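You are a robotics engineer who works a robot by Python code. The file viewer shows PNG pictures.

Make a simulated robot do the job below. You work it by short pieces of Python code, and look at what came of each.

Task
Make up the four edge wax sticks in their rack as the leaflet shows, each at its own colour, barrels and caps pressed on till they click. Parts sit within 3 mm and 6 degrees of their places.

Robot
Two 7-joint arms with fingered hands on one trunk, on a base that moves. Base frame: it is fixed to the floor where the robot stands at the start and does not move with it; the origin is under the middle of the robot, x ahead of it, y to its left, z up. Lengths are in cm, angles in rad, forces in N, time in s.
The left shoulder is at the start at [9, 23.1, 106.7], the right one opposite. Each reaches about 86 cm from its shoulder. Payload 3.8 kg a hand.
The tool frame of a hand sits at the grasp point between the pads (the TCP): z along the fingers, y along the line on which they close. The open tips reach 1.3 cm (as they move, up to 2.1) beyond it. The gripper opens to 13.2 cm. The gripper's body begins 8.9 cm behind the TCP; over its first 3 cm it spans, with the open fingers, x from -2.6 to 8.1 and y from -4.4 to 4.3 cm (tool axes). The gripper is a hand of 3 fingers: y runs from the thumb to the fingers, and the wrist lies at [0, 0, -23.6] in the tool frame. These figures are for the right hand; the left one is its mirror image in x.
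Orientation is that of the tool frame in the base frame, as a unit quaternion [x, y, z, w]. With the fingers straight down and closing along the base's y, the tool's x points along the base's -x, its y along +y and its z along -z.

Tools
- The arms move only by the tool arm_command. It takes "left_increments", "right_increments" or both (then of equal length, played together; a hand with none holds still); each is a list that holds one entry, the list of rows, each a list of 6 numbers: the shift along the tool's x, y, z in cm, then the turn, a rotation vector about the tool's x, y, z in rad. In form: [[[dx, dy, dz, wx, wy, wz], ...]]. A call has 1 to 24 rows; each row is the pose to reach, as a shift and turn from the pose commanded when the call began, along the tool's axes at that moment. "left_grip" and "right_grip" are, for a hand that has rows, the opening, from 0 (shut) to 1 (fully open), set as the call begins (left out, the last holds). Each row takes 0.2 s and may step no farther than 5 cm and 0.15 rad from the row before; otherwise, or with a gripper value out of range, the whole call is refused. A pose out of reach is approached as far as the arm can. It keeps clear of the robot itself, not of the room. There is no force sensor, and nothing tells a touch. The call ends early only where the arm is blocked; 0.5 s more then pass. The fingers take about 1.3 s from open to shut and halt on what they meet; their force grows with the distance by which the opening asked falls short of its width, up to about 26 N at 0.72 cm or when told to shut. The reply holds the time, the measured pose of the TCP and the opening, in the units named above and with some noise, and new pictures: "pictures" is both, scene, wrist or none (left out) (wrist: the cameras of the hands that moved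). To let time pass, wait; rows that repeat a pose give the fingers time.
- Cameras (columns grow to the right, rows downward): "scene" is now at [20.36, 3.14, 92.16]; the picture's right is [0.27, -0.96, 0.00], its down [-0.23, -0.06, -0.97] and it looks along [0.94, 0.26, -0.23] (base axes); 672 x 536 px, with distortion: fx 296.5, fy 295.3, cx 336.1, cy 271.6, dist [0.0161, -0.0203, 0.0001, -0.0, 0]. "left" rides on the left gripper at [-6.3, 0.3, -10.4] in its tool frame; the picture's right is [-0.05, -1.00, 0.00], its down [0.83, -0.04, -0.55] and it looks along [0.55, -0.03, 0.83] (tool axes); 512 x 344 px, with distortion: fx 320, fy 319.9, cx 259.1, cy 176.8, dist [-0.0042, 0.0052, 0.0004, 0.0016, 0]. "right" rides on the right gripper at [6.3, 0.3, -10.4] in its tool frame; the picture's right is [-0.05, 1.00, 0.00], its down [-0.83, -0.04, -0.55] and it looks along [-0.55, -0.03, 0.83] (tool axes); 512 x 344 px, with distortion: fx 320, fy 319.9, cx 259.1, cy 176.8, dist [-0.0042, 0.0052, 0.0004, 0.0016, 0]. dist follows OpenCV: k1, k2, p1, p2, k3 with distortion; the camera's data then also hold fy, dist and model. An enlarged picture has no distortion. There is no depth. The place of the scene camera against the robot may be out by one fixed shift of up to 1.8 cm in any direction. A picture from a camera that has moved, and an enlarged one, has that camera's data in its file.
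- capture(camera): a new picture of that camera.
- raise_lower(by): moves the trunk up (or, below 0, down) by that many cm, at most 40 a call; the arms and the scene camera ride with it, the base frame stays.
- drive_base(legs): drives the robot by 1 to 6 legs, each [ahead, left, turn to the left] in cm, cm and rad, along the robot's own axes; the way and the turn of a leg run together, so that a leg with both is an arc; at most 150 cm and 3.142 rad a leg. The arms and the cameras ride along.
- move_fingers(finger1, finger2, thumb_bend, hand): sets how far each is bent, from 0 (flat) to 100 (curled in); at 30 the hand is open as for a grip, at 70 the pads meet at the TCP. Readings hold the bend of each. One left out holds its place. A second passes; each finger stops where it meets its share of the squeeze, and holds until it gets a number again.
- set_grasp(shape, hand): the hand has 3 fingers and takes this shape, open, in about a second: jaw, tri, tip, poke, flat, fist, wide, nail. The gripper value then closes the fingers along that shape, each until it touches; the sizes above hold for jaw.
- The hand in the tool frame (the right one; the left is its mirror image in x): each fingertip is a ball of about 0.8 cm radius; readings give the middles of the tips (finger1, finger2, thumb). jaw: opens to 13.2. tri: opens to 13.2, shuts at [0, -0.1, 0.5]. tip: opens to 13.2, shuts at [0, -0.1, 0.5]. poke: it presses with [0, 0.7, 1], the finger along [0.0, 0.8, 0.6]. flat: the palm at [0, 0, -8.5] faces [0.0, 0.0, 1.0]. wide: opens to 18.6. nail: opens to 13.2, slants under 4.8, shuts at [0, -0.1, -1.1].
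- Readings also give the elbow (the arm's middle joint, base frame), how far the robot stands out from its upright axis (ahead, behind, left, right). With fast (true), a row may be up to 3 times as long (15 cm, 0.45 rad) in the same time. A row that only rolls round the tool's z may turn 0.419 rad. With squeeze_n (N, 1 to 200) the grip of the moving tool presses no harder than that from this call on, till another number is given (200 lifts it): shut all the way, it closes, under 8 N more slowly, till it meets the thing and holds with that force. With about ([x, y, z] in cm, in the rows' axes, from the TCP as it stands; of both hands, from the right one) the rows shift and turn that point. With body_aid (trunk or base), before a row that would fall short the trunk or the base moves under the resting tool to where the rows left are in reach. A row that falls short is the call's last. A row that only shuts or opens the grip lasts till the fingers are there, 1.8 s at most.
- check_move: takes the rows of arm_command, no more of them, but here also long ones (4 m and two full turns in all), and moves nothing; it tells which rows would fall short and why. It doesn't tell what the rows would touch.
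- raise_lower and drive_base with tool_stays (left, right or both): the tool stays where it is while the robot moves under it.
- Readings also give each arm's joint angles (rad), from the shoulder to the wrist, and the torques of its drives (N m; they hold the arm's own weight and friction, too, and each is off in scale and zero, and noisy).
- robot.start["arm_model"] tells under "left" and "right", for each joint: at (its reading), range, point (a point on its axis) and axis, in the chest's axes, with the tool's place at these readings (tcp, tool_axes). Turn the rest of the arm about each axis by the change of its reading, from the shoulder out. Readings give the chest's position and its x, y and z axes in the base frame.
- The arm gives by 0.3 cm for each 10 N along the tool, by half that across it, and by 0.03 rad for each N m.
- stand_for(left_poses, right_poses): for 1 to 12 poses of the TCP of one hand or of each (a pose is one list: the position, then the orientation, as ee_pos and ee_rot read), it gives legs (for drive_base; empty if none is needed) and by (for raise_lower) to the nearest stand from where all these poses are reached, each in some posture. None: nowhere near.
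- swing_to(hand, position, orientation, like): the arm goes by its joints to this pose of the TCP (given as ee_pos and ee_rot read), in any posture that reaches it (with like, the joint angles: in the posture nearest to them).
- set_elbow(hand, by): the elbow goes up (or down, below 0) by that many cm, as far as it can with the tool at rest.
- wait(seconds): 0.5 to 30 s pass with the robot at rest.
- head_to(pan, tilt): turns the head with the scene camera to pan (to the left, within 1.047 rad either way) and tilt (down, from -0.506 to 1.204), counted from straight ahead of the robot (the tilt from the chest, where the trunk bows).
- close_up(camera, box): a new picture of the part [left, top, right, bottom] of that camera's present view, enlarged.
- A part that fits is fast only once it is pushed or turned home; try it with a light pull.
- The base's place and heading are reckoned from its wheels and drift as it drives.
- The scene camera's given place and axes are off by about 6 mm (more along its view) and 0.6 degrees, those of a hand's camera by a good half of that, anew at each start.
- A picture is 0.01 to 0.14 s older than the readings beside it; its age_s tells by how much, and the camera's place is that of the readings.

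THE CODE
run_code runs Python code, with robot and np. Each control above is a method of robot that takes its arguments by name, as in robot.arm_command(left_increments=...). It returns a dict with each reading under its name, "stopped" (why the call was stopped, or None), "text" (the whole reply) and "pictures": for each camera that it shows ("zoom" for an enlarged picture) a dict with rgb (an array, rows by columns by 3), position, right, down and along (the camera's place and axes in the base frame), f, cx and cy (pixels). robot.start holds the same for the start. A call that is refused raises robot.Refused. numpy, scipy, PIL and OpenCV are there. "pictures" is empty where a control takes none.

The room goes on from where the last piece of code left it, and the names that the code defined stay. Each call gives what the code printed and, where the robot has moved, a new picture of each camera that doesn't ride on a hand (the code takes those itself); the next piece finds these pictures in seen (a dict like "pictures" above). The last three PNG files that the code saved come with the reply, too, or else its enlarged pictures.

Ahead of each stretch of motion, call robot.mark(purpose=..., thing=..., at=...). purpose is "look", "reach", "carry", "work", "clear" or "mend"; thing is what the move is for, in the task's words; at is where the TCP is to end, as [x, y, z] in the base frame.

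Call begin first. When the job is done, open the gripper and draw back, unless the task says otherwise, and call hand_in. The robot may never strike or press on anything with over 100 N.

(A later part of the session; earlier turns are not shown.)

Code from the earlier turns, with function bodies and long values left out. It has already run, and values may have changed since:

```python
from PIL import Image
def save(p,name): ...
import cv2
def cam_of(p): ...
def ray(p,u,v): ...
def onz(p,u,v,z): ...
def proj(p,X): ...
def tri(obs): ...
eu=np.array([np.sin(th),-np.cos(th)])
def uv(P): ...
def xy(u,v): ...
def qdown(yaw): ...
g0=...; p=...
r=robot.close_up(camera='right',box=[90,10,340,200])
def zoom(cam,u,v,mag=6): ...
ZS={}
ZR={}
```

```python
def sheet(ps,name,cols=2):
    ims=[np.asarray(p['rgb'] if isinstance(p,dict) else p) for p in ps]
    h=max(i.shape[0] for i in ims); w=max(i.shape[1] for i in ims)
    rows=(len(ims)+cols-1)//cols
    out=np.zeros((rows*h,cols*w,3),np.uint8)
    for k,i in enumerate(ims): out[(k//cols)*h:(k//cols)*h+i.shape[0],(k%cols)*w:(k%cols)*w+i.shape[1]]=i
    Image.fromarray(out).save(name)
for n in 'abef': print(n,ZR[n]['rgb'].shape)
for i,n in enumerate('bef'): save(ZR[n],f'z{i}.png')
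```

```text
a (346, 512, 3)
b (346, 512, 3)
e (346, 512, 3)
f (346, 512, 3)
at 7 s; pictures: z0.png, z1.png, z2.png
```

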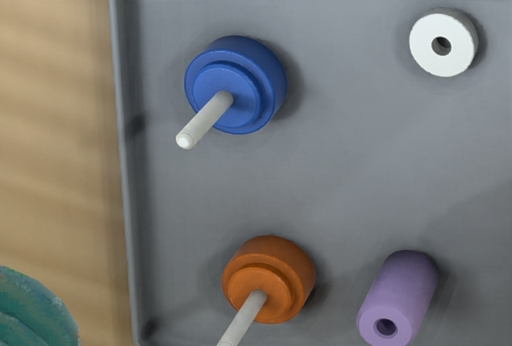

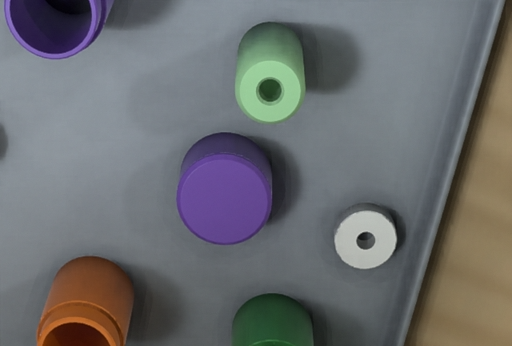

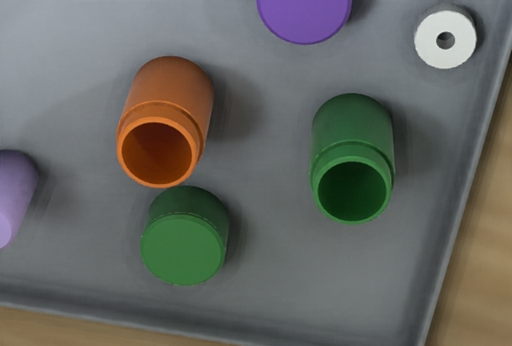

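```python
pairs={'pin_b':((ZS['e'],506,168),(ZR['b'],185,141)),'core_p':((ZS['e'],175,205),(ZR['b'],385,326)),'core_g':((ZS['f'],409,344),(ZR['e'],269,90)),'ringA':((ZS['f'],128,443),(ZR['e'],365,240)),'bar_o':((ZS['f'],522,104),(ZR['f'],157,152)),'bar_g':((ZS['f'],191,157),(ZR['f'],351,189))}
for k,o in pairs.items():
    X,res=tri(o); print(k,X.round(2),res)
def size(p,u1,v1,u2,v2,X):
    o,d1=ray(p,u1,v1); o,d2=ray(p,u2,v2); D=np.linalg.norm(X-o); return D*np.linalg.norm(d1-d2)
X,_=tri(pairs['pin_b']); print('base d',size(ZS['e'],448,345,565,345,X-[0,0,4.5]),'neck',size(ZS['e'],462,322,551,322,X-[0,0,4]),'pin',size(ZS['e'],494,240,517,240,X-[0,0,2]))
X,_=tri(pairs['ringA']); print('ring',size(ZR['e'],334,240,397,240,X),size(ZR['e'],356,240,375,240,X))
X,_=tri(pairs['core_g']); print('core',size(ZR['e'],235,88,305,88,X),size(ZR['e'],259,90,280,90,X))
X,_=tri(pairs['bar_g']); print('bar',size(ZR['f'],311,189,391,189,X),size(ZR['f'],317,190,386,190,X),size(ZR['f'],309,175,396,175,X-[0,0,1]))
```

```text
pin_b [79.63 25.57 93.7 ] [0.73 0.73]
core_p [79.89 35.54 91.88] [0.63 0.63]
core_g [61.05 32.13 91.77] [0.57 0.57]
ringA [61.56 40.01 88.11] [0.49 0.49]
bar_o [72.05 36.3  92.48] [0.62 0.62]
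bar_g [66.81 41.53 92.49] [0.52 0.52]
base d 3.3039952976067677 neck 2.499761307015676 pin 0.6318580807067246
ring 2.42214183805445 0.7306779064137764
core 2.3231254749331463 0.6974585818524699
bar 2.9966843586441683 2.585106621512397 3.3151227513273676
at 7 s; pictures: none, as the robot has not moved
```

```python
src=r'''
import numpy as np, cv2
from scipy.spatial.transform import Rotation as Rot
from scipy.optimize import least_squares
from scipy.ndimage import map_coordinates
from PIL import Image
P={}      # parameters
PRI={}    # priors name->(mean,sigma)
def setp(n,v,s=None):
    P[n]=float(v)
    if s is not None: PRI[n]=(float(v),s)
def profile(t,Q):
    "outer and inner profiles as lists of (r,z), bottom to top"
    g=lambda n:Q[t+'.'+n]
    if t=='base':
        R,H,c,Rn,Hn,cn,Rp,Hp,cp=[g(n) for n in ('R','H','c','Rn','Hn','cn','Rp','Hp','cp')]
        return [(R-c,0),(R,c),(R,H-c),(R-c,H),(Rn,H+1e-4),(Rn,Hn-cn),(Rn-cn,Hn),(Rp,Hn+1e-4),(Rp,Hp-cp),(Rp-cp,Hp)],None
    if t=='ring':
        R,H,c,Ri=[g(n) for n in ('R','H','c','Ri')]
        return [(R-c,0),(R,c),(R,H-c),(R-c,H)],[(Ri,0),(Ri,H)]
    if t=='core':
        R,H,c,Ri,ci=[g(n) for n in ('R','H','c','Ri','ci')]
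        return [(R-g('cb'),0),(R,g('cb')),(R,H-c),(R-c,H)],[(Ri,0),(Ri,H-ci),(Ri+ci,H)]
    if t=='bar':
        R,H,c,Rn,Hn,Ri=[g(n) for n in ('R','H','c','Rn','Hn','Ri')]
        return [(R-c,0),(R,c),(R,H-c),(R-c,H),(Rn,H+1e-4),(Rn,Hn-c),(Rn-c,Hn)],[(Ri,0),(Ri,Hn)]
    if t=='cap':
        R,H,c=[g(n) for n in ('R','H','c')]
        return [(R-g('cb'),0),(R,g('cb')),(R,H-c),(R-c,H)],None
    if t=='hole':
        return [(g('R'),-0.001),(g('R'),0)],None
# features: ('c',which,index,only_contour) circle at a vertex, ('s',index) silhouette of the side index..index+1
FEAT={'base':[('s',1),('s',4),('s',7),('c',0,1,1),('c',0,0,1),('c',0,2,1),('c',0,3,1),('c',0,5,1),('c',0,6,1),('c',0,7,2),('c',0,8,1),('c',0,9,1)],
 'ring':[('s',1),('c',0,0,1),('c',0,1,1),('c',0,2,1),('c',0,3,0),('c',1,1,0)],
 'core':[('s',1),('c',0,0,1),('c',0,1,1),('c',0,2,1),('c',0,3,0),('c',1,1,0)],
 'bar':[('s',1),('s',4),('c',0,0,1),('c',0,1,1),('c',0,2,1),('c',0,5,1),('c',0,6,1),('c',1,1,0)],
 'cap':[('s',1),('c',0,0,1),('c',0,1,1),('c',0,2,1),('c',0,3,0)],
 'hole':[('c',0,1,0)]}
def typ(o): return o.split('_')[0].split('@')[0]
def opose(o,Q):
    t=typ(o)
    if t=='hole':
        k=int(o[-1])-1.5; a=Q['rack.a']
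        return np.array([Q['rack.x']+k*Q['rack.p']*np.cos(a),Q['rack.y']+k*Q['rack.p']*np.sin(a),Q['rack.z']]),np.eye(3)
    z=Q[o+'.z'] if o+'.z' in Q else Q['tray.z']
    R=Rot.from_rotvec([Q[o+'.ax'],Q[o+'.ay'],0]).as_matrix() if o+'.ax' in Q else np.eye(3)
    return np.array([Q[o+'.x'],Q[o+'.y'],z]),R
class Shot:
    def __init__(s,name,cam,ims,objs,st=0.08,sw=0.003,balls=None):
        s.name,s.cam,s.ims,s.objs=name,cam,ims,list(objs); p=ims[0]
        s.p0=np.array(p['position'],float); M=np.array([p['right'],p['down'],p['along']],float).T
        U,_,Vt=np.linalg.svd(M); s.R0=U@Vt
        s.balls=balls or []
        for k in 'xyz': setp(f'{name}.t{k}',0,st); setp(f'{name}.w{k}',0,sw)
        s.f=[cv2.GaussianBlur(np.asarray(i['rgb']).astype(np.float32),(0,0),0.8) for i in ims]
    def names(s): return [f'{s.name}.{a}{k}' for a in 'tw' for k in 'xyz']
    def pose(s,Q=P):
        v=lambda n,a:np.array([Q[f'{n}.{a}{k}'] for k in 'xyz'])
        return s.p0+s.R0@v(s.cam,'t')+v(s.name,'t'), Rot.from_rotvec(v(s.name,'w')).as_matrix()@s.R0@Rot.from_rotvec(v(s.cam,'w')).as_matrix()
    def pix(s,i,X,Q=P,pose=None):
        p,R=pose or s.pose(Q); c=(np.atleast_2d(X)-p)@R; im=s.ims[i]
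        return np.stack([im['f']*c[:,0]/c[:,2]+im['cx'],im['f']*c[:,1]/c[:,2]+im['cy']],1)
    def ray(s,i,u,v,Q=P):
        p,R=s.pose(Q); im=s.ims[i]; d=R@np.array([(u-im['cx'])/im['f'],(v-im['cy'])/im['f'],1]); return p,d/np.linalg.norm(d)
    def onz(s,i,u,v,z):
        p,d=s.ray(i,u,v); return p+d*(z-p[2])/d[2]
def inside(o,X,Q,m=0.004):
    if typ(o)=='hole': return np.zeros(X.shape[:-1],bool)
    c,R=opose(o,Q); L=(X-c)@R; rho=np.hypot(L[...,0],L[...,1]); z=L[...,2]
    out,inn=profile(typ(o),Q); out=np.array(out)
    ins=(z>m)&(z<out[-1,1]-m)&(rho<np.minimum(np.interp(z+m,out[:,1],out[:,0]),np.interp(z-m,out[:,1],out[:,0]))-m)
    if inn: inn=np.array(inn); ins&=rho>np.interp(z,inn[:,1],inn[:,0])+m
    return ins
STEP=np.concatenate([np.linspace(0.03,0.5,10),np.linspace(0.6,5,30),np.linspace(5.3,14,25)])
def local_pts(t,Q,fi,fr,phi):
    pr=profile(t,Q); r=np.zeros(len(fi)); z=r.copy()
    for k in np.unique(fi):
        f=FEAT[t][k]; m=fi==k
        if f[0]=='c': r[m],z[m]=pr[f[1]][f[2]]
        else:
            a,b=pr[0][f[1]],pr[0][f[1]+1]; r[m]=a[0]; z[m]=a[1]+(b[1]-a[1])*fr[m]
    return np.stack([r*np.cos(phi),r*np.sin(phi),z],1)
def samples(s,o,Q=P,n=40):
    t=typ(o); c,R=opose(o,Q); p,_=s.pose(Q); pl=(p-c)@R; pr=profile(t,Q)
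    az=np.arctan2(pl[1],pl[0]); D=np.hypot(pl[0],pl[1])
    fi=[];fr=[];ph=[];tg=[]
    for k,f in enumerate(FEAT[t]):
        if f[0]=='s':
            a,b=pr[0][f[1]],pr[0][f[1]+1]
            if D<a[0]*1.3: continue
            m=max(2,int((b[1]-a[1])*5))
            for sg in (-1,1):
                for q in (np.arange(m)+0.5)/m:
                    fi.append(k);fr.append(q);ph.append(az+sg*np.arccos(a[0]/D));tg.append([0,0,1])
        else:
            prf=pr[f[1]]; r,z=prf[f[2]]; m=n if r>0.8 else n//3
            for a in np.arange(m)*2*np.pi/m:
                if f[3]:
                    v=np.array([pl[0]*np.cos(a)+pl[1]*np.sin(a)-r,pl[2]-z]); j=f[2]
                    d0=np.array(prf[j])-np.array(prf[j-1]) if j>0 else np.array([1.,0])
                    d1=np.array(prf[j+1])-np.array(prf[j]) if j+1<len(prf) else np.array([-1.,0])
                    f0=d0[1]*v[0]-d0[0]*v[1]>0; f1=d1[1]*v[0]-d1[0]*v[1]>0
                    if f[3]==1 and f0==f1: continue
                    if f[3]==2 and not(f0 and f1): continue
                fi.append(k);fr.append(0);ph.append(a);tg.append([-np.sin(a),np.cos(a),0])
    fi,fr,ph,tg=map(np.array,(fi,fr,ph,tg))
    X=local_pts(t,Q,fi,fr,ph)@R.T+c; T=tg@R.T
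    d=p-X; d/=np.linalg.norm(d,axis=1)[:,None]
    Y=X[:,None,:]+d[:,None,:]*STEP[None,:,None]; vis=np.ones(len(X),bool)
    for o2 in s.objs:
        c2,_=opose(o2,Q)
        if np.linalg.norm(c2[:2]-c[:2])>16: continue
        vis&=~inside(o2,Y,Q,0.004 if o2==o else -0.03).any(1)
        if typ(o)=='hole' and typ(o2)!='hole': vis&=~inside(o2,X,Q,-0.03)
    if t!='hole' and any(typ(h)=='hole' for h in s.objs):
        for h in s.objs:
            if typ(h)=='hole' and np.linalg.norm(opose(h,Q)[0][:2]-c[:2])<1: vis&=X[:,2]>Q['rack.z']+0.03
    for b,r in s.balls:
        w=b-X; al=(w*d).sum(1); vis&=~((np.linalg.norm(w-al[:,None]*d,axis=1)<r)&(al>-0.3))
    return fi[vis],fr[vis],ph[vis],X[vis],T[vis]
def match(s,objs,wcm,thr=3.0):
    out=[]; pose=s.pose()
    for o in objs:
        if o not in s.objs: continue
        c,_=opose(o,P); cc=(c-pose[0])@pose[1]
        if cc[2]<2: continue
        sm=None
        for i,im in enumerate(s.ims):
            H,W=im['rgb'].shape[:2]; q=s.pix(i,c+[0,0,2],pose=pose)[0]; sc=im['f']/cc[2]
            if q[0]<-4*sc or q[0]>W+4*sc or q[1]<-5*sc or q[1]>H+5*sc: continue
            if sm is None: sm=samples(s,o)
            fi,fr,ph,X,T=sm
            if len(fi)==0: continue
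            a=s.pix(i,X,pose=pose); t=s.pix(i,X+0.01*T,pose=pose)-a; t/=np.linalg.norm(t,axis=1)[:,None]+1e-12
            n=np.stack([-t[:,1],t[:,0]],1); w=int(max(2.5,wcm*sc))+1
            ok=(a[:,0]>w+4)&(a[:,0]<W-w-5)&(a[:,1]>w+4)&(a[:,1]<H-w-5)
            if not ok.any(): continue
            a,t,n=a[ok],t[ok],n[ok]; k=np.arange(-w-1,w+1.01,0.5); j=np.array([-1.5,0,1.5])
            G=a[:,None,None,:]+n[:,None,None,:]*k[None,:,None,None]+t[:,None,None,:]*j[None,None,:,None]
            V=np.stack([map_coordinates(s.f[i][...,ch],[G[...,1],G[...,0]],order=1,mode='nearest').mean(2) for ch in range(3)],-1)
            dV=V[:,2:]-V[:,:-2]; mu=dV.mean(-1,keepdims=True)
            g=np.sqrt((mu[...,0]**2)*1.5+3*((dV-mu)**2).sum(-1)); kk=k[1:-1]
            pk=np.zeros_like(g,bool); pk[:,1:-1]=(g[:,1:-1]>=g[:,:-2])&(g[:,1:-1]>g[:,2:])
            scr=np.where(pk,np.sqrt(g)*np.exp(-0.5*(kk/(0.8*w))**2),0); b=scr.argmax(1); ar=np.arange(len(b))
            good=(scr[ar,b]>0)&(g[ar,b]>thr); b=np.clip(b,1,len(kk)-2)
            g0,g1,g2=g[ar,b-1],g[ar,b],g[ar,b+1]; off=kk[b]+0.25*(g0-g2)/np.minimum(g0-2*g1+g2,-1e-6)
            good&=np.abs(off)<w+1
            if good.sum()<3: continue
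            out.append(dict(s=s,i=i,o=o,fi=fi[ok][good],fr=fr[ok][good],ph=ph[ok][good],q=(a+n*off[:,None])[good],n=n[good],sc=sc,w=np.clip(g1[good]/15,0.3,1)))
    return out
def resid(m,Q,pose=None):
    c,R=opose(m['o'],Q); X=local_pts(typ(m['o']),Q,m['fi'],m['fr'],m['ph'])@R.T+c
    return ((m['s'].pix(m['i'],X,Q,pose)-m['q'])*m['n']).sum(1)
def deps(m,n):
    h=n.split('.')[0]; o=m['o']
    return h in (m['s'].name,m['s'].cam,o,typ(o)) or (h=='rack' and typ(o)=='hole') or (h=='tray' and typ(o)!='hole' and o+'.z' not in P)
def fit(shots,objs,free,ws=(0.3,0.15,0.08,0.05),verbose=True,extra=None,sig=2.0):
    free=list(free)
    for wcm in ws:
        M=[m for s in shots for m in match(s,objs,wcm)]
        dep=[[k for k,n in enumerate(free) if deps(m,n)] for m in M]
        for it in range(3):
            A=np.zeros((len(free),len(free))); b=np.zeros(len(free)); al=[]
            for m,dp in zip(M,dep):
                pose=m['s'].pose(); r=resid(m,P,pose); J=np.zeros((len(r),len(dp)))
                for c,k in enumerate(dp):
                    n=free[k]; v=P[n]; P[n]=v+1e-4
                    J[:,c]=(resid(m,P,None if n.split('.')[0] in (m['s'].name,m['s'].cam) else pose)-r)/1e-4; P[n]=v
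                cs=max(0.7,wcm*m['sc']*(0.5 if it==0 else 0.25)); w=m['w']/(1+(r/cs)**2)/sig**2
                A[np.ix_(dp,dp)]+=J.T@(J*w[:,None]); b[dp]-=J.T@(r*w); al.append(r)
            for k,n in enumerate(free):
                if n in PRI: A[k,k]+=1/PRI[n][1]**2; b[k]-=(P[n]-PRI[n][0])/PRI[n][1]**2
                else: A[k,k]+=1e-2
            if extra:
                r=extra(P); J=np.zeros((len(r),len(free)))
                for k,n in enumerate(free):
                    v=P[n]; P[n]=v+1e-4; J[:,k]=(extra(P)-r)/1e-4; P[n]=v
                A+=J.T@J; b-=J.T@r
            dx=np.linalg.solve(A,b)
            for k,n in enumerate(free): P[n]+=dx[k]
    al=np.concatenate(al)
    if verbose: print('fit: n',len(al),'median |r| px',np.median(np.abs(al)).round(2),'inliers',(np.abs(al)<1.5).mean().round(2))
    return dict(zip(free,np.sqrt(np.diag(np.linalg.inv(A))))),M
def draw(s,i,objs=None,up=1):
    im=np.asarray(s.ims[i]['rgb']).astype(np.uint8).copy()
    if up!=1: im=cv2.resize(im,None,fx=up,fy=up,interpolation=cv2.INTER_CUBIC)
    pose=s.pose()
    for o in objs or s.objs:
        if ((opose(o,P)[0]-pose[0])@pose[1])[2]<2: continue
        X=samples(s,o)[3]
        if len(X)==0: continue
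        for u,v in s.pix(i,X):
            if abs(u)<3000 and abs(v)<3000: cv2.circle(im,(int(round(((u+.5)*up-.5)*16)),int(round(((v+.5)*up-.5)*16))),18,(255,0,0) if typ(o)!='hole' else (255,255,0),-1,cv2.LINE_AA,4)
    return im
'''
open('fitlib.py','w').write(src); exec(src)
dims={'base':dict(R=1.62,H=1.7,c=0.05,Rn=1.22,Hn=2.25,cn=0.06,Rp=0.31,Hp=6.2,cp=0.13),'ring':dict(R=1.19,H=0.9,c=0.04,Ri=0.36),'core':dict(R=1.14,H=4.5,c=0.15,Ri=0.34,ci=0.08,cb=0.05),'bar':dict(R=1.62,H=4.2,c=0.05,Rn=1.46,Hn=5.2,Ri=1.27),'cap':dict(R=1.66,H=2.3,c=0.12,cb=0.04),'hole':dict(R=1.75)}
DN=[]
for t,d in dims.items():
    for k,v in d.items(): setp(f'{t}.{k}',v,0.03 if k[0]=='c' else 0.4); DN.append(f'{t}.{k}')
for k in 'xyz':
    setp('scene.t'+k,0,1.2); setp('scene.w'+k,0,0.008); setp('right.t'+k,0,0.25); setp('right.w'+k,0,0.005)
setp('tray.z',87.3,1.0)
# hand-picked tops in the scene zooms: (picture,u,v,height)
tops={'base_p':('a',238,154,6.2),'base_g':('a',288,57,6.2),'base_b':('e',506,168,6.2),'base_o':('e',333,110,6.2),'core_b':('a',482,233,4.5),'core_p':('e',175,205,4.5),'core_g':('f',409,344,4.5),'core_o':('c',392,324,4.5),'ring_A':('f',128,443,.9),'ring_B':('b',342,258,.9),'ring_C':('b',139,366,.9),'bar_b':('c',216,63,5.2),'bar_p':('d',286,60,5.2),'bar_o':('f',522,104,5.2),'bar_g':('f',191,157,5.2),'cap_b':('d',340,321,2.3),'cap_o':('b',590,108,2.3),'cap_g':('f',425,147,2.3),'cap_p':('f',412,335,2.3)}
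# rigid guess of the scene camera from the six pairs
def f_(x):
    p=dict(ZS['e']); r=[]
    for k,((ps,u,v),(pr,u2,v2)) in pairs.items():
        h={'pin':6.2,'cor':4.5,'rin':.9,'bar':5.2}[k[:3]]
        X=onz(pr,u2,v2,x[6]+h); q=dict(ps); Rm=Rot.from_rotvec(x[3:6]).as_matrix()
        q['position']=ps['position']+x[:3]
        for a in ('right','down','along'): q[a]=Rm@ps[a]
        r+=list((proj(q,X)[0]-[u,v])/3)
    return np.array(r+list(x[:3]/1.2)+list(x[3:6]/0.008)+[(x[6]-87.5)/1])
sol=least_squares(f_,[0,0,0,0,0,0,87.5]); print(sol.x.round(3),sol.fun.round(1))
```

```text
[-9.7000e-02  1.3470e+00 -6.0700e-01  5.0000e-03 -1.0000e-03  0.0000e+00
  8.7029e+01] [-0.4  0.8  0.4 -0.2 -0.1  0.2  0.3  0.6 -0.5 -1.   0.2 -0.5 -0.1  1.1
 -0.5  0.6 -0.2  0.1 -0.5]
at 7 s; pictures: none, as the robot has not moved
```

```python
PARTS=list(tops)+['ring_D']
sA=Shot('sA','scene',[ZS[n] for n in 'abcdefgh']+[ZS['r1'],ZS['r2']],PARTS,st=0.001,sw=0.0001)
rA=Shot('rA','right',[ZR[n] for n in 'abcdefg'],PARTS)
for k,a,b in zip('xyz',sA.R0.T@sol.x[:3],sA.R0.T@sol.x[3:6]): P['scene.t'+k]=a; P['scene.w'+k]=b
P['tray.z']=sol.x[6]
for o,(n,u,v,h) in tops.items():
    X=sA.onz('abcdefgh'.index(n),u,v,P['tray.z']+h); setp(o+'.x',X[0]); setp(o+'.y',X[1])
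X=rA.onz(1,441,45,P['tray.z']+.9); setp('ring_D.x',X[0]); setp('ring_D.y',X[1])
XY=lambda objs:[f'{o}.{k}' for o in objs for k in 'xy']
SC=[f'scene.{a}{k}' for a in 'tw' for k in 'xyz']; RC=[f'right.{a}{k}' for a in 'tw' for k in 'xyz']
import time; t0=time.time()
fit([sA,rA],PARTS,XY(PARTS),ws=(0.5,0.3))
big=[n for n in DN if n.split('.')[1][0]!='c' and not n.startswith('hole')]
sd,M=fit([sA,rA],PARTS,XY(PARTS)+SC+big+['tray.z'],ws=(0.3,0.2,0.12,0.08))
sd,M=fit([sA,rA],PARTS,XY(PARTS)+SC+DN+['tray.z'],ws=(0.06,0.04))
print(time.time()-t0)
print({n:round(P[n],3) for n in DN+SC+['tray.z']})
sheet([draw(sA,i) for i in (0,1,2,5)],'z0.png'); sheet([draw(rA,i) for i in (0,1,4,5)],'z1.png')
```

```text
fit: n 6126 median |r| px 1.15 inliers 0.59
fit: n 6347 median |r| px 0.26 inliers 0.95
fit: n 6385 median |r| px 0.2 inliers 0.96
11.433855295181274
{'base.R': np.float64(1.627), 'base.H': np.float64(1.828), 'base.c': np.float64(0.112), 'base.Rn': np.float64(1.227), 'base.Hn': np.float64(2.237), 'base.cn': np.float64(0.081), 'base.Rp': np.float64(0.308), 'base.Hp': np.float64(6.329), 'base.cp': np.float64(0.151), 'ring.R': np.float64(1.176), 'ring.H': np.float64(0.898), 'ring.c': np.float64(0.01), 'ring.Ri': np.float64(0.358), 'core.R': np.float64(1.163), 'core.H': np.float64(4.498), 'core.c': np.float64(0.161), 'core.Ri': np.float64(0.374), 'core.ci': np.float64(0.099), 'core.cb': np.float64(0.059), 'bar.R': np.float64(1.631), 'bar.H': np.float64(4.096), 'bar.c': np.float64(0.049), 'bar.Rn': np.float64(1.465), 'bar.Hn': np.float64(5.115), 'bar.Ri': np.float64(1.28), 'cap.R': np.float64(1.728), 'cap.H': np.float64(2.551), 'cap.c': np.float64(0.138), 'cap.cb': np.float64(0.031), 'hole.R': np.float64(1.75), 'scene.tx': np.float64(-1.514), 'scene.ty': np.float64(-0.144), 'scene.tz':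 np.float64(0.411), 'scene.wx': np.float64(0.003), 'scene.wy': np.float64(0.002), 'scene.wz': np.float64(-0.001), 'tray.z': np.float64(87.708)}
at 7 s; pictures: z0.png, z1.png
```

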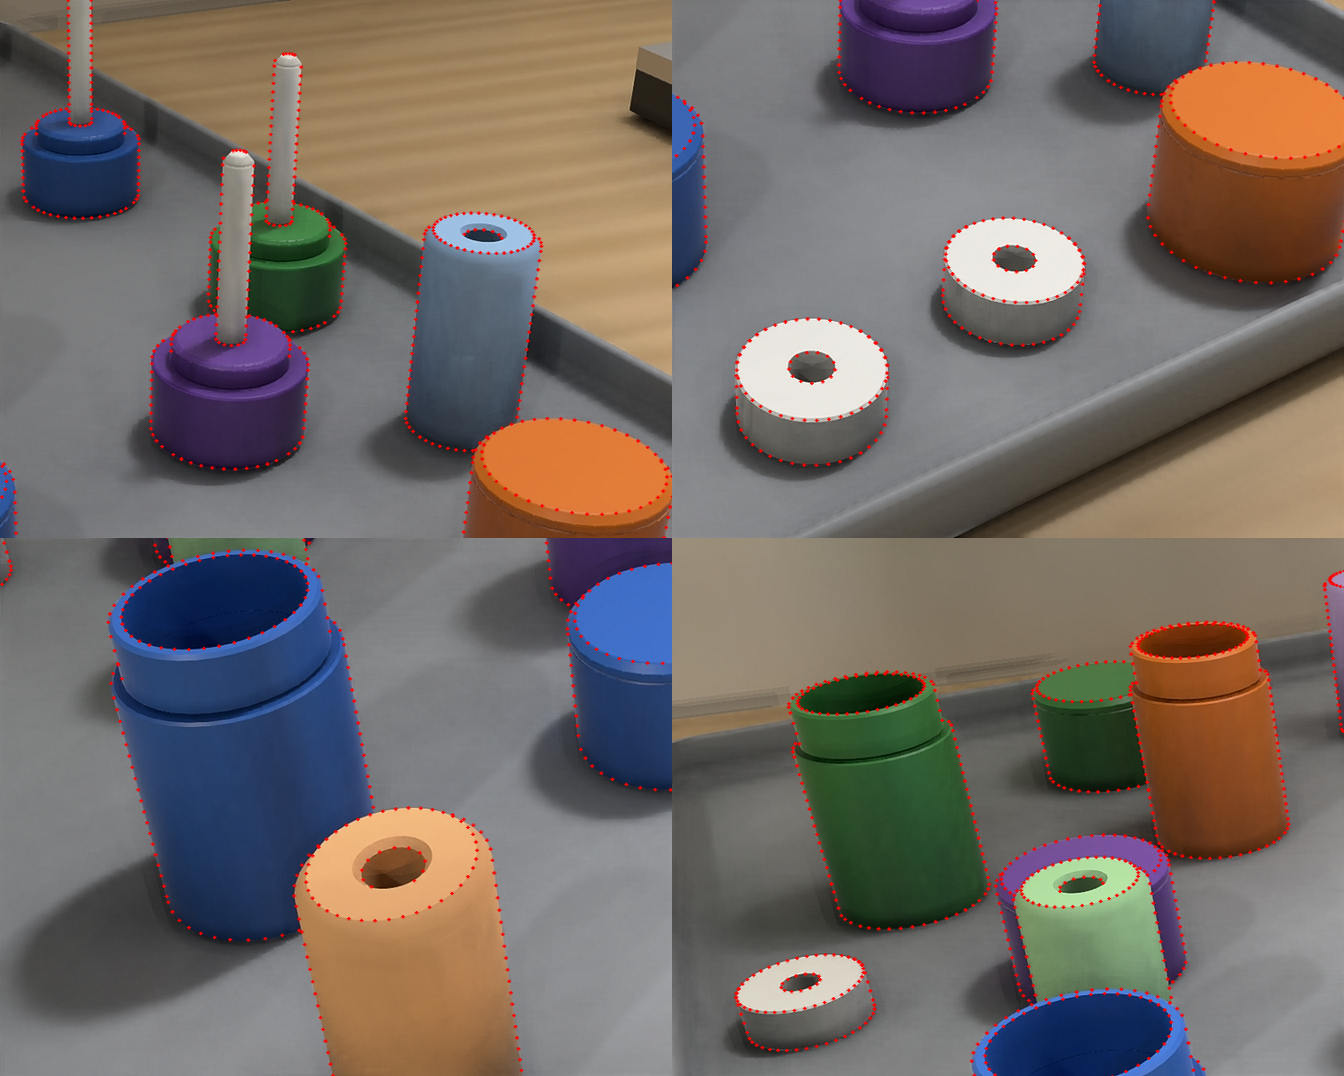

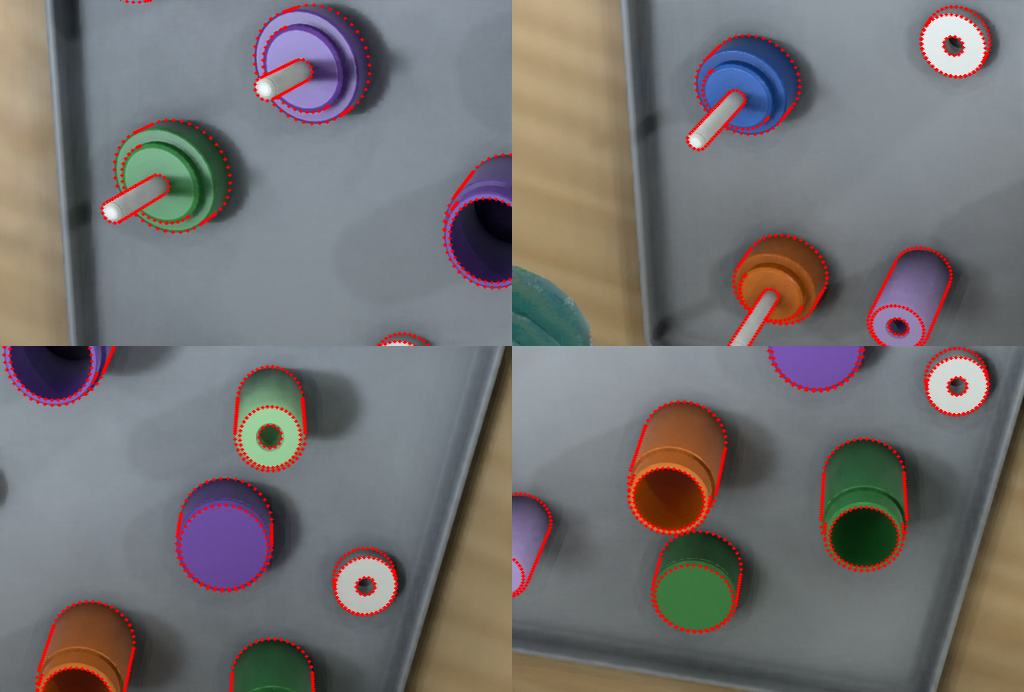

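```python
save(ZS['r1'],'z0.png'); save(ZS['r2'],'z1.png')
U=robot.close_up(camera='scene',box=[0,0,672,536])['pictures']['zoom']; print(cam_of(U)); sA.ims.append(U); sA.f.append(cv2.GaussianBlur(U['rgb'].astype(np.float32),(0,0),0.8))
Image.fromarray(U['rgb']).resize((1344,1076),Image.LANCZOS).save('z2.png')
for o in PARTS: print(o,opose(o,P)[0].round(2))
```

```text
{'position': array([ 38.29,  12.91, 105.64]), 'right': array([ 0.2604, -0.9655,  0.    ]), 'down': array([-0.4632, -0.1249, -0.8774]), 'along': array([ 0.8471,  0.2285, -0.4797]), 'f': 267.9, 'cx': 336.1, 'cy': 273.9, 'age_s': 0.084}
base_p [67.69 19.68 87.71]
base_g [73.99 19.75 87.71]
base_b [79.28 26.21 87.71]
base_o [84.13 32.96 87.71]
core_b [69.31 14.89 87.71]
core_p [79.46 36.06 87.71]
core_g [60.66 32.54 87.71]
core_o [51.43 23.84 87.71]
ring_A [61.16 40.2  87.71]
ring_B [60.7  16.6  87.71]
ring_C [57.14 19.24 87.71]
bar_b [55.2  28.71 87.71]
bar_p [65.07 26.63 87.71]
bar_o [71.64 36.74 87.71]
bar_g [66.43 41.89 87.71]
cap_b [60.34 23.82 87.71]
cap_o [63.99 12.79 87.71]
cap_g [74.61 41.87 87.71]
cap_p [64.5  35.53 87.71]
ring_D [71.84 29.11 87.71]
at 7 s; pictures: z0.png, z1.png, z2.png
```

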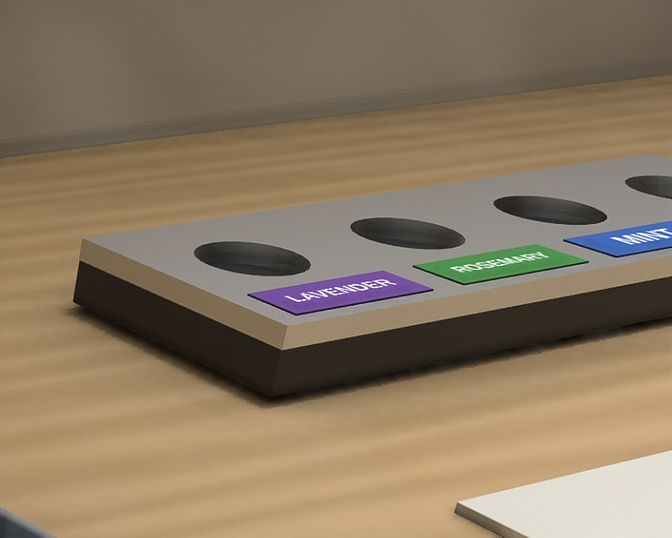

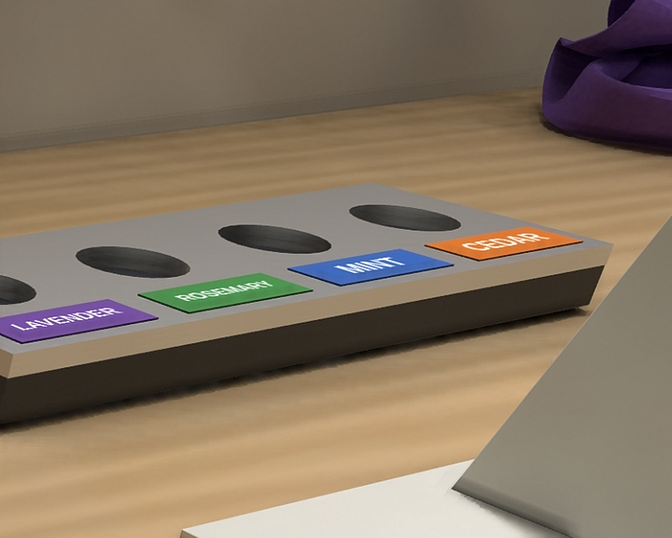

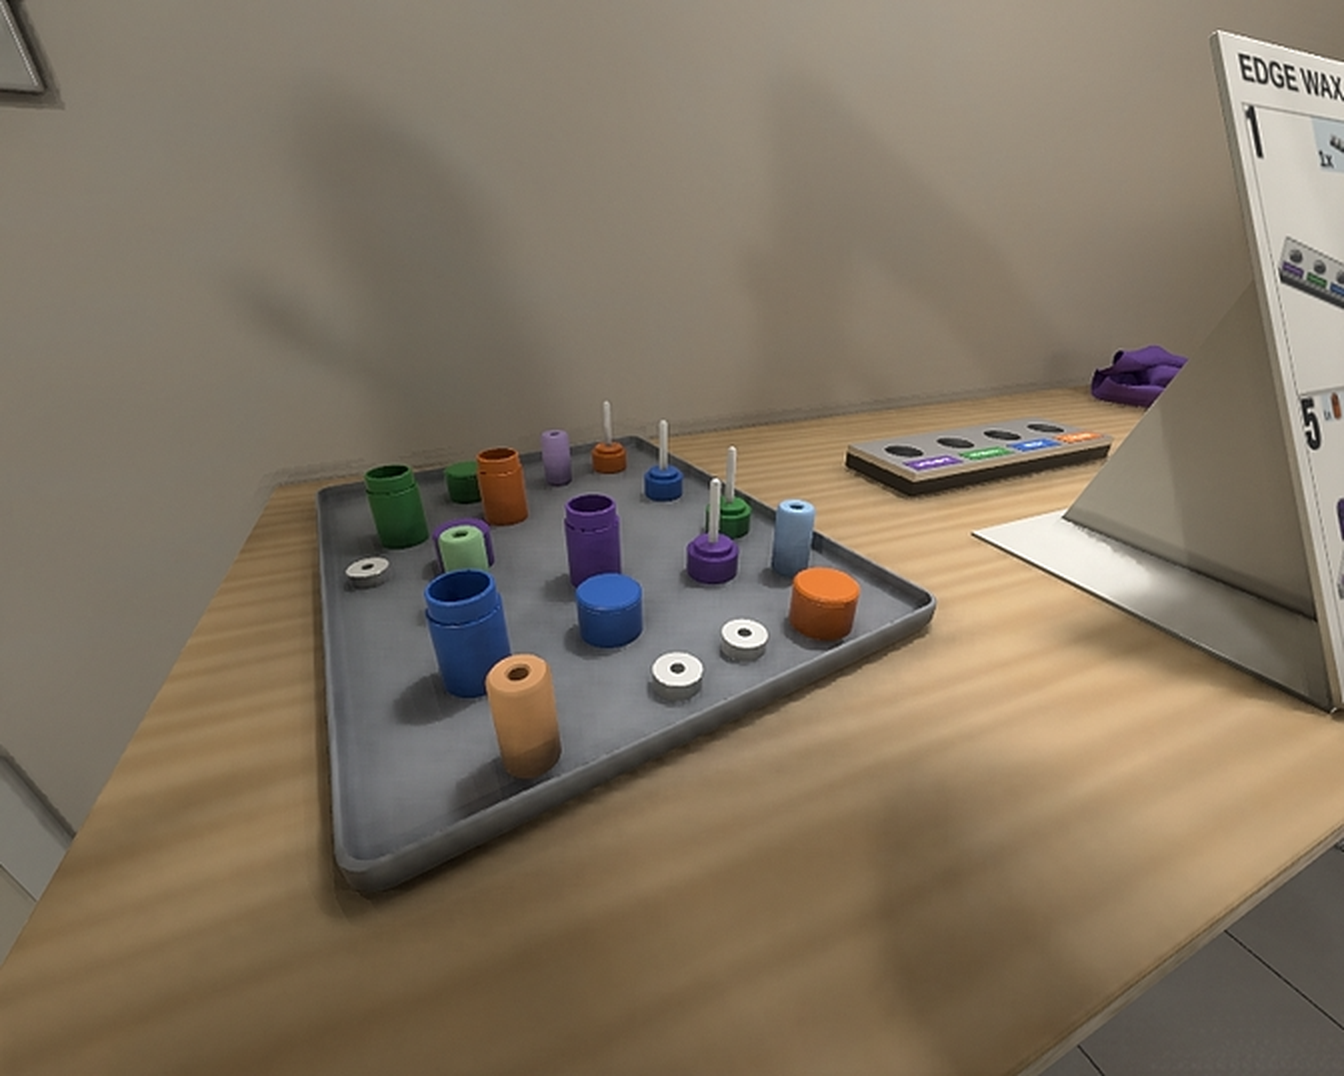

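```python
zt=P['tray.z']-0.25
B=sA.onz(8,273,397,zt); print('rack corner',B)
def at_xy(s,i,u,v,X):
    p,d=s.ray(i,u,v); t=((X[:2]-p[:2])@d[:2])/(d[:2]@d[:2]); return p+t*d
T=at_xy(sA,8,289,325,B); print(T, at_xy(sA,8,283,350,B))
B2=sA.onz(8,73,303,zt); print(B2,at_xy(sA,8,84,238,B2))
zr=T[2]
H=[sA.onz(8,252,258,zr),sA.onz(9,133,262,zr),sA.onz(9,275,238,zr),sA.onz(9,405,217,zr)]; print(np.round(H,2))
HOLES=[f'hole_{i}' for i in range(4)]
c=np.mean(H,0); d=(H[3]-H[0])/3
for k,v in dict(x=c[0],y=c[1],p=np.hypot(*d[:2]),a=np.arctan2(d[1],d[0])).items(): setp('rack.'+k,v)
setp('rack.z',zr,0.15)
sA.objs+=HOLES
RK=['rack.'+k for k in 'xyzpa']+['hole.R']
sd,M=fit([sA],HOLES,RK,ws=(0.2,0.1,0.06)); print({n:(round(P[n],3),round(sd[n],3)) for n in RK})
iU=len(sA.ims)-1
LB=sA.onz(iU,665.5,355,zt); LR=sA.onz(iU,486,267,zt+.2); print('leaf BL',LB,'rear',LR)
# top-left corner: on the plane through the leaflet's left edge
nrm=np.array([-(LR-LB)[1],(LR-LB)[0],0]); p,dd=sA.ray(iU,607,16); LT=p+dd*((LB-p)@nrm)/(dd@nrm); print('leaf TL',LT)
RIM=[sA.onz(iU,u/2,v/2,P['tray.z']+1.15) for u,v in [(338,885),(316,488),(630,433),(945,601)]]; print(np.round(RIM,1))
print('table edge',sA.onz(iU,510,537,zt),sA.onz(iU,671,412,zt),'wall',sA.onz(iU,137,243,zt),sA.onz(iU,530,195,zt))
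am=robot.start['arm_model']['right']
def fk(q,chest):
    pts=[np.array(p,float) for p in am['point']]; ax=[np.array(a,float)/np.linalg.norm(a) for a in am['axis']]
    R=np.eye(3); t=np.zeros(3); out=[]
    for i in range(7):
        p=R@pts[i]+t; a=R@ax[i]; out.append(p)
        Ri=Rot.from_rotvec(a*(q[i]-am['at'][i])).as_matrix(); R=Ri@R; t=Ri@(t-p)+p
    cp,cR=chest
    return cR@(R@np.array(am['tcp'])+t)+cp, cR@R@np.array(am['tool_axes']).T, np.array(out)@cR.T+cp
last=r0=None
chest=(np.array([21.5,-0.85,118.18]),np.array([[0.482,0.8663,-0.1311],[-0.8739,0.4862,0.0],[0.0637,0.1146,0.9914]]).T)
q0=np.array([1.962,1.087,-1.027,1.628,2.032,-2.009,-0.438])
X,Rm,pts=fk(q0,chest); print(X,pts.round(1))
def Rdown(yaw): return Rot.from_quat(qdown(yaw)).as_matrix()
lo,hi=np.array(am['range']).T
def ik(X,Rm,q,steps=60):
    q=q.copy()
    for _ in range(steps):
        x,R_,_p=fk(q,chest); e=np.r_[(X-x)/30,Rot.from_matrix(Rm@R_.T).as_rotvec()]
        if np.linalg.norm(e)<1e-4: break
        J=np.zeros((6,7))
        for i in range(7):
            q2=q.copy(); q2[i]+=1e-4; x2,R2_,_p=fk(q2,chest); J[:,i]=np.r_[(x2-x)/30,Rot.from_matrix(R2_@R_.T).as_rotvec()]/1e-4
        dq=J.T@np.linalg.solve(J@J.T+1e-4*np.eye(6),e); q=np.clip(q+dq*min(1,0.1/np.abs(dq).max()),lo,hi)
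    return q,np.linalg.norm(e)
def segdist(a,b,c,d):
    s=np.linspace(0,1,60)[:,None]; A=a+(b-a)*s; Bq=c+(d-c)*s
    return np.linalg.norm(A[:,None]-Bq[None],axis=2).min()
LT2=LT+40*np.r_[eu,0]
q=q0
for X,yaw in [([67.7,19.7,97],1.0),([67.7,19.7,90],1.0),([84,33,90],1.0),([78,15,98],0.3),(H[0]+[0,0,2],-0.45),(H[3]+[0,0,2],-0.45),(H[3]+[0,0,12],-0.45)]:
    q,e=ik(np.array(X,float),Rdown(yaw),q); x,_,pts=fk(q,chest)
    print(np.round(X,1),q.round(2),round(e,4),'elbow',pts[3].round(1),'clear',segdist(pts[3],pts[5],LT,LT2).round(1))
```

```text
rack corner [84.85583732  5.6356084  87.4582684 ]
[84.85916134  5.65313146 89.61868542] [84.8601103   5.6581473  88.87755884]
[91.46843224 11.01042061 87.4582684 ] [91.46772076 10.99956379 89.64254145]
[[ 90.83   6.01  89.62]
 [ 94.85   0.86  89.62]
 [ 99.05  -4.31  89.62]
 [103.11  -9.44  89.62]]
fit: n 429 median |r| px 0.06 inliers 1.0
{'rack.x': (np.float64(96.961), np.float64(0.55)), 'rack.y': (np.float64(-1.683), np.float64(0.152)), 'rack.z': (np.float64(89.618), np.float64(0.15)), 'rack.p': (np.float64(6.564), np.float64(0.063)), 'rack.a': (np.float64(-0.9), np.float64(0.002)), 'hole.R': (np.float64(1.682), np.float64(0.017))}
leaf BL [63.45107138 -9.94465295 87.4582684 ] rear [78.05173956  2.20998552 87.6582684 ]
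leaf TL [ 74.9612316   -0.36277392 114.31833487]
[[44.8 26.6 88.9]
 [70.3 53.3 88.9]
 [91.9 33.5 88.9]
 [66.1  6.2 88.9]]
table edge [45.95415419  7.40288614 87.4582684 ] [56.57547056 -5.92899012 87.4582684 ] wall [72.38457235 60.51387513 87.4582684 ] [136.22950114 -21.90780533  87.4582684 ]
[ 57.23938756  27.18990615 124.01512895] [[ 37.7  -7.6 117.9]
 [ 44.   -8.6 120.3]
 [ 52.4  -5.4 124. ]
 [ 70.5   4.2 133.8]
 [ 68.   12.3 139. ]
 [ 57.3  27.2 147.7]
 [ 57.3  27.2 142.1]]
[67.7 19.7 97. ] [ 1.34  1.47 -1.16  2.07  1.67 -1.47 -0.6 ] 0.0 elbow [ 76.4  -8.8 123.4] clear 8.3
[67.7 19.7 90. ] [ 1.23  1.41 -1.23  2.05  1.53 -1.35 -0.58] 0.0 elbow [ 76.7  -8.  120.4] clear 4.2
[84 33 90] [ 1.38  0.98 -1.24  0.95  1.59 -1.45 -1.26] 0.0 elbow [ 73.4   5.2 117.2] clear 6.5
[78 15 98] [ 1.27  1.66 -1.17  1.88  1.74 -1.43 -0.28] 0.0 elbow [ 75.6 -14.6 125.3] clear 9.3
[90.8  6.  91.6] [ 1.08  1.74 -1.28  1.52  1.82 -1.23 -0.04] 0.0 elbow [ 75.  -17.6 124.6] clear 6.3
[103.1  -9.4  91.6] [ 0.93  1.7  -1.34  0.86  2.1  -1.27 -0.74] 0.0 elbow [ 75.3 -17.8 122.5] clear 5.2
[103.1  -9.4 101.6] [ 1.12  1.78 -1.27  0.83  1.96 -1.52 -0.73] 0.0 elbow [ 74.6 -18.3 125.7] clear 11.2
at 7 s; pictures: none, as the robot has not moved
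```

```python
def jac(q):
    x,R_,pts=fk(q,chest); J=np.zeros((6,7)); E=np.zeros((3,7))
    for i in range(7):
        q2=q.copy(); q2[i]+=1e-4; x2,R2_,p2=fk(q2,chest); J[:,i]=np.r_[(x2-x)/30,Rot.from_matrix(R2_@R_.T).as_rotvec()]/1e-4; E[:,i]=(p2[3]-pts[3])/1e-4
    return J,E
def clear(q):
    x,_,pts=fk(q,chest); return min(segdist(pts[3],pts[5],LT,LT2),segdist(pts[1],pts[3],LT,LT2))
def swivel(X,Rm,q,n=25,verbose=True):
    q,e=ik(X,Rm,q); out=[]
    for k in range(n):
        J,E=jac(q); nv=np.linalg.svd(J)[2][-1]
        if k==0: sg=np.sign(E[2]@nv)
        else: sg=np.sign(nv@prev)
        prev=nv*sg; q,e=ik(X,Rm,q+0.12*prev)
        if e>1e-3: break
        out.append(q.copy())
        if verbose and k%3==2: print('  ',q.round(2),fk(q,chest)[2][3].round(1),clear(q).round(1))
    return out
for X,yaw in [([67.7,19.7,99],0.6),([67.7,19.7,90],0.6),(H[3]+[0,0,2],-0.45)]:
    print(X); swivel(np.array(X,float),Rdown(yaw),q0,18)
```

```text
[67.7, 19.7, 99]
   [ 1.62  1.51 -1.45  2.07  1.76 -1.39 -0.23] [ 75.7  -8.7 127.4] 11.7
   [ 1.84  1.51 -1.72  2.07  1.8  -1.3  -0.25] [ 75.   -8.4 129.9] 13.4
   [ 2.05  1.48 -1.99  2.06  1.85 -1.2  -0.27] [ 74.   -7.8 132.6] 15.1
   [ 2.25  1.43 -2.25  2.06  1.91 -1.09 -0.31] [ 72.7  -6.9 135.4] 16.9
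   [ 2.42  1.33 -2.5   2.05  2.01 -0.96 -0.37] [ 70.7  -5.4 138.6] 18.7
   [ 2.47  1.29 -2.57  2.05  2.05 -0.92 -0.4 ] [ 69.9  -4.9 139.6] 19.3
[67.7, 19.7, 90]
   [ 1.47  1.43 -1.54  2.05  1.58 -1.22 -0.18] [ 76.3  -7.  123.9] 6.7
   [ 1.68  1.42 -1.8   2.05  1.63 -1.11 -0.19] [ 75.7  -5.9 126.8] 8.8
   [ 1.88  1.38 -2.07  2.05  1.68 -0.99 -0.2 ] [ 74.8  -4.5 129.7] 10.9
   [ 2.06  1.31 -2.32  2.04  1.76 -0.86 -0.23] [ 73.4  -2.6 132.7] 13.2
   [ 2.21  1.19 -2.55  2.03  1.89 -0.7  -0.28] [ 7.130e+01 -1.000e-01  1.357e+02] 15.5
   [ 2.22  1.18 -2.57  2.03  1.9  -0.69 -0.29] [7.10e+01 1.00e-01 1.36e+02] 15.7
[103.10768499  -9.44106771  91.61868542]
   [ 1.27  1.7  -1.84  0.86  2.27 -1.2  -0.79] [ 75.4 -16.4 124.1] 6.2
   [ 1.46  1.68 -2.13  0.85  2.38 -1.17 -0.83] [ 75.5 -15.5 125. ] 6.8
   [ 1.61  1.64 -2.41  0.84  2.52 -1.13 -0.89] [ 75.5 -14.3 125.8] 7.3
   [ 1.69  1.61 -2.57  0.84  2.63 -1.11 -0.92] [ 75.6 -13.4 126.2] 7.7
   [ 1.69  1.61 -2.57  0.84  2.63 -1.11 -0.92] [ 75.6 -13.4 126.2] 7.7
   [ 1.69  1.61 -2.57  0.84  2.63 -1.11 -0.92] [ 75.6 -13.4 126.2] 7.7
at 7 s; pictures: none, as the robot has not moved
```

```python
def clear(q):
    x,_,p=fk(q,chest)
    f=(p[5]-p[4])/np.linalg.norm(p[5]-p[4]); u=(p[2]-p[1])/np.linalg.norm(p[2]-p[1])
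    return min(segdist(p[4]-9.5*f,p[5],LT,LT2),segdist(p[1],p[2]+22.6*u,LT,LT2),segdist(p[3],p[3],LT,LT2),segdist(p[5],x,LT,LT2))
def posture(X,yaw,j3=-2.2):
    qs=swivel(np.array(X,float),Rdown(yaw),q0,25,False); return min(qs,key=lambda q:abs(q[2]-j3))
for j3 in (-1.3,-1.8,-2.2,-2.5):
    print(j3,[clear(posture(X,y,j3)).round(1) for X,y in [([67.7,19.7,90],-0.7),([74,19.7,90],-0.7),(H[0]+[0,0,2],-0.45),(H[1]+[0,0,2],-0.45),(H[2]+[0,0,2],-0.45),(H[3]+[0,0,2],-0.45)]])
X1=np.r_[opose('base_p',P)[0][:2],101.0]; q1=posture(X1,-0.72,-2.35); print(q1.round(2))
for s in np.linspace(0,1,6):
    q=q0+(q1-q0)*s; x,R_,p=fk(q,chest); print(x.round(1),R_[:,2].round(2),p[3].round(1),clear(q).round(1))
# least-norm tracking from there, tray -> rack -> tray
q=q1.copy()
for X,y in [([67.7,19.7,90],-.72),([70,19,99],-.7),([85,10,99],-.5),(H[0]+[0,0,2],-.45),(H[3]+[0,0,2],-.45),([84,33,99],0),([84,33,90],0),([61,40,90],1)]:
    q,e=ik(np.array(X,float),Rdown(y),q); print(np.round(X,1),q.round(2),round(e,3),clear(q).round(1))
```

```text
-1.3 [np.float64(6.4), np.float64(6.5), np.float64(7.4), np.float64(7.3), np.float64(7.1), np.float64(6.6)]
-1.8 [np.float64(9.2), np.float64(8.8), np.float64(8.0), np.float64(7.8), np.float64(7.5), np.float64(7.1)]
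-2.2 [np.float64(12.2), np.float64(11.1), np.float64(9.1), np.float64(8.5), np.float64(8.4), np.float64(8.0)]
-2.5 [np.float64(15.3), np.float64(13.7), np.float64(10.0), np.float64(9.4), np.float64(9.1), np.float64(8.7)]
[ 2.4   1.4  -2.38  2.04  1.99 -1.08  0.96]
[ 57.2  27.2 124. ] [-0. -0. -1.] [ 70.5   4.2 133.8] 17.9
[ 58.6  28.  119.7] [ 0.05  0.   -1.  ] [ 70.6   2.4 135.2] 19.4
[ 61.   27.7 115. ] [ 0.08 -0.   -1.  ] [ 70.8   0.3 136.3] 20.8
[ 63.7  26.1 110.3] [ 0.08 -0.01 -1.  ] [ 71.   -1.9 137.1] 22.1
[ 66.1  23.4 105.5] [ 0.05 -0.01 -1.  ] [ 71.2  -4.4 137.6] 22.6
[ 67.7  19.7 101. ] [ 0.  0. -1.] [ 71.4  -7.  137.7] 19.3
[67.7 19.7 90. ] [ 2.14  1.26 -2.44  2.04  1.82 -0.78  1.07] 0.0 14.7
[70 19 99] [ 2.35  1.42 -2.41  2.01  1.96 -1.04  0.88] 0.0 17.3
[85 10 99] [ 2.32  1.71 -2.48  1.7   1.94 -1.21  0.17] 0.0 13.5
[90.8  6.  91.6] [ 2.06  1.65 -2.51  1.5   2.06 -0.99 -0.14] 0.0 10.0
[103.1  -9.4  91.6] [ 1.63  1.64 -2.43  0.84  2.54 -1.13 -0.89] 0.0 8.5
[84 33 99] [ 1.96  0.97 -2.27  0.96  2.37 -1.24 -0.42] 0.0 18.4
[84 33 90] [ 1.8   0.92 -2.26  0.94  2.37 -1.09 -0.43] 0.0 15.2
[61 40 90] [ 1.96  0.7  -2.14  1.36  2.16 -0.97 -0.76] 0.0 21.7
at 7 s; pictures: none, as the robot has not moved
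```

```python
ST={}
def note_state(r):
    global last,chest
    last=r; ST['q']=np.array(r['right_joint angles']); ST['X']=np.array(r['right_ee_pos']); ST['R']=Rot.from_quat(r['right_ee_rot']).as_matrix()
    ST['tips']=np.array(r['right_fingertips']); ST['w']=r['right_grip_width']; ST['tau']=np.array(r['right_joint torques'])
    ST['chest']=np.array(r['chest position'])
def brief(r):
    e=Rot.from_matrix(ST['R']@CMD['R'].T).as_rotvec()
    print('t',r['t'],'stopped',r['stopped'],'X',ST['X'],'err',(ST['X']-CMD['X']).round(2),e.round(3),'w',ST['w'],'\n  q',ST['q'],'elbow',r['right_elbow'],'clear',clear(ST['q']).round(1),'chest',ST['chest'],'\n  tips',ST['tips'].tolist(),'tau',ST['tau'])
robot.mark(purpose='reach',thing='purple base',at=[float(X1[0]),float(X1[1]),90.3])
r=robot.swing_to(hand='right',position=[float(v) for v in X1],orientation=[float(v) for v in qdown(-0.72)],like=[float(v) for v in q1])
CMD={'X':X1.copy(),'R':Rdown(-0.72),'yaw':-0.72}
note_state(r); print(r['text']); brief(r)
R3=robot.capture(camera='right')['pictures']['right']; save(R3,'r.png')
```

```text
t: 9.7
left_ee_pos: [26.59, 50.98, 128.28]
left_ee_rot: [-0.507, 0.862, -0.002, 0.0]
left_grip_width: 13.18
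left_shape: jaw
left_bend: [30.0, 30.0, 30.0]
left_fingertips: [[-1.21, 7.44, 0.48], [1.27, 7.34, 0.51], [-0.09, -7.49, 0.45]]
left_joint angles: [2.173, 1.04, -1.326, 1.244, -1.114, 2.011, -0.782]
left_joint torques: [13.23, 1.46, 4.53, -2.33, 0.04, 0.09, 0.03]
left_elbow: [1.89, 41.6, 138.22]
right_ee_pos: [67.59, 19.5, 101.03]
right_ee_rot: [0.354, 0.935, 0.0, 0.0]
right_grip_width: 13.19
right_shape: jaw
right_bend: [30.0, 30.0, 30.0]
right_fingertips: [[1.27, 7.35, 0.48], [-1.19, 7.39, 0.43], [-0.06, -7.51, 0.36]]
right_joint angles: [2.323, 1.435, -2.281, 2.047, 1.957, -1.129, 0.984]
right_joint torques: [8.6, -1.23, 5.17, -1.37, -0.03, 0.13, -0.04]
right_elbow: [72.14, -7.67, 136.23]
trunk travel left (down, up): [-48.0, 0.2]
robot x, y, heading: [22.26, 0.09, 1.061]
stands out: [55.0, 28.0, 44.4, 55.5]
chest position: [21.43, -0.87, 118.13]
chest axes: [[0.4819, 0.8662, -0.132], [-0.8739, 0.4862, 0.0], [0.0642, 0.1154, 0.9912]]
head pan, tilt: [-0.799, 0.501]
t 9.7 stopped None X [ 67.59  19.5  101.03] err [-0.1  -0.18  0.03] [ 0.     0.    -0.004] w 13.19 
  q [ 2.323  1.435 -2.281  2.047  1.957 -1.129  0.984] elbow [72.14, -7.67, 136.23] clear 18.5 chest [ 21.43  -0.87 118.13] 
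  tips [[1.27, 7.35, 0.48], [-1.19, 7.39, 0.43], [-0.06, -7.51, 0.36]] tau [ 8.6  -1.23  5.17 -1.37 -0.03  0.13 -0.04]
at 10 s; pictures: scene, r.png
```

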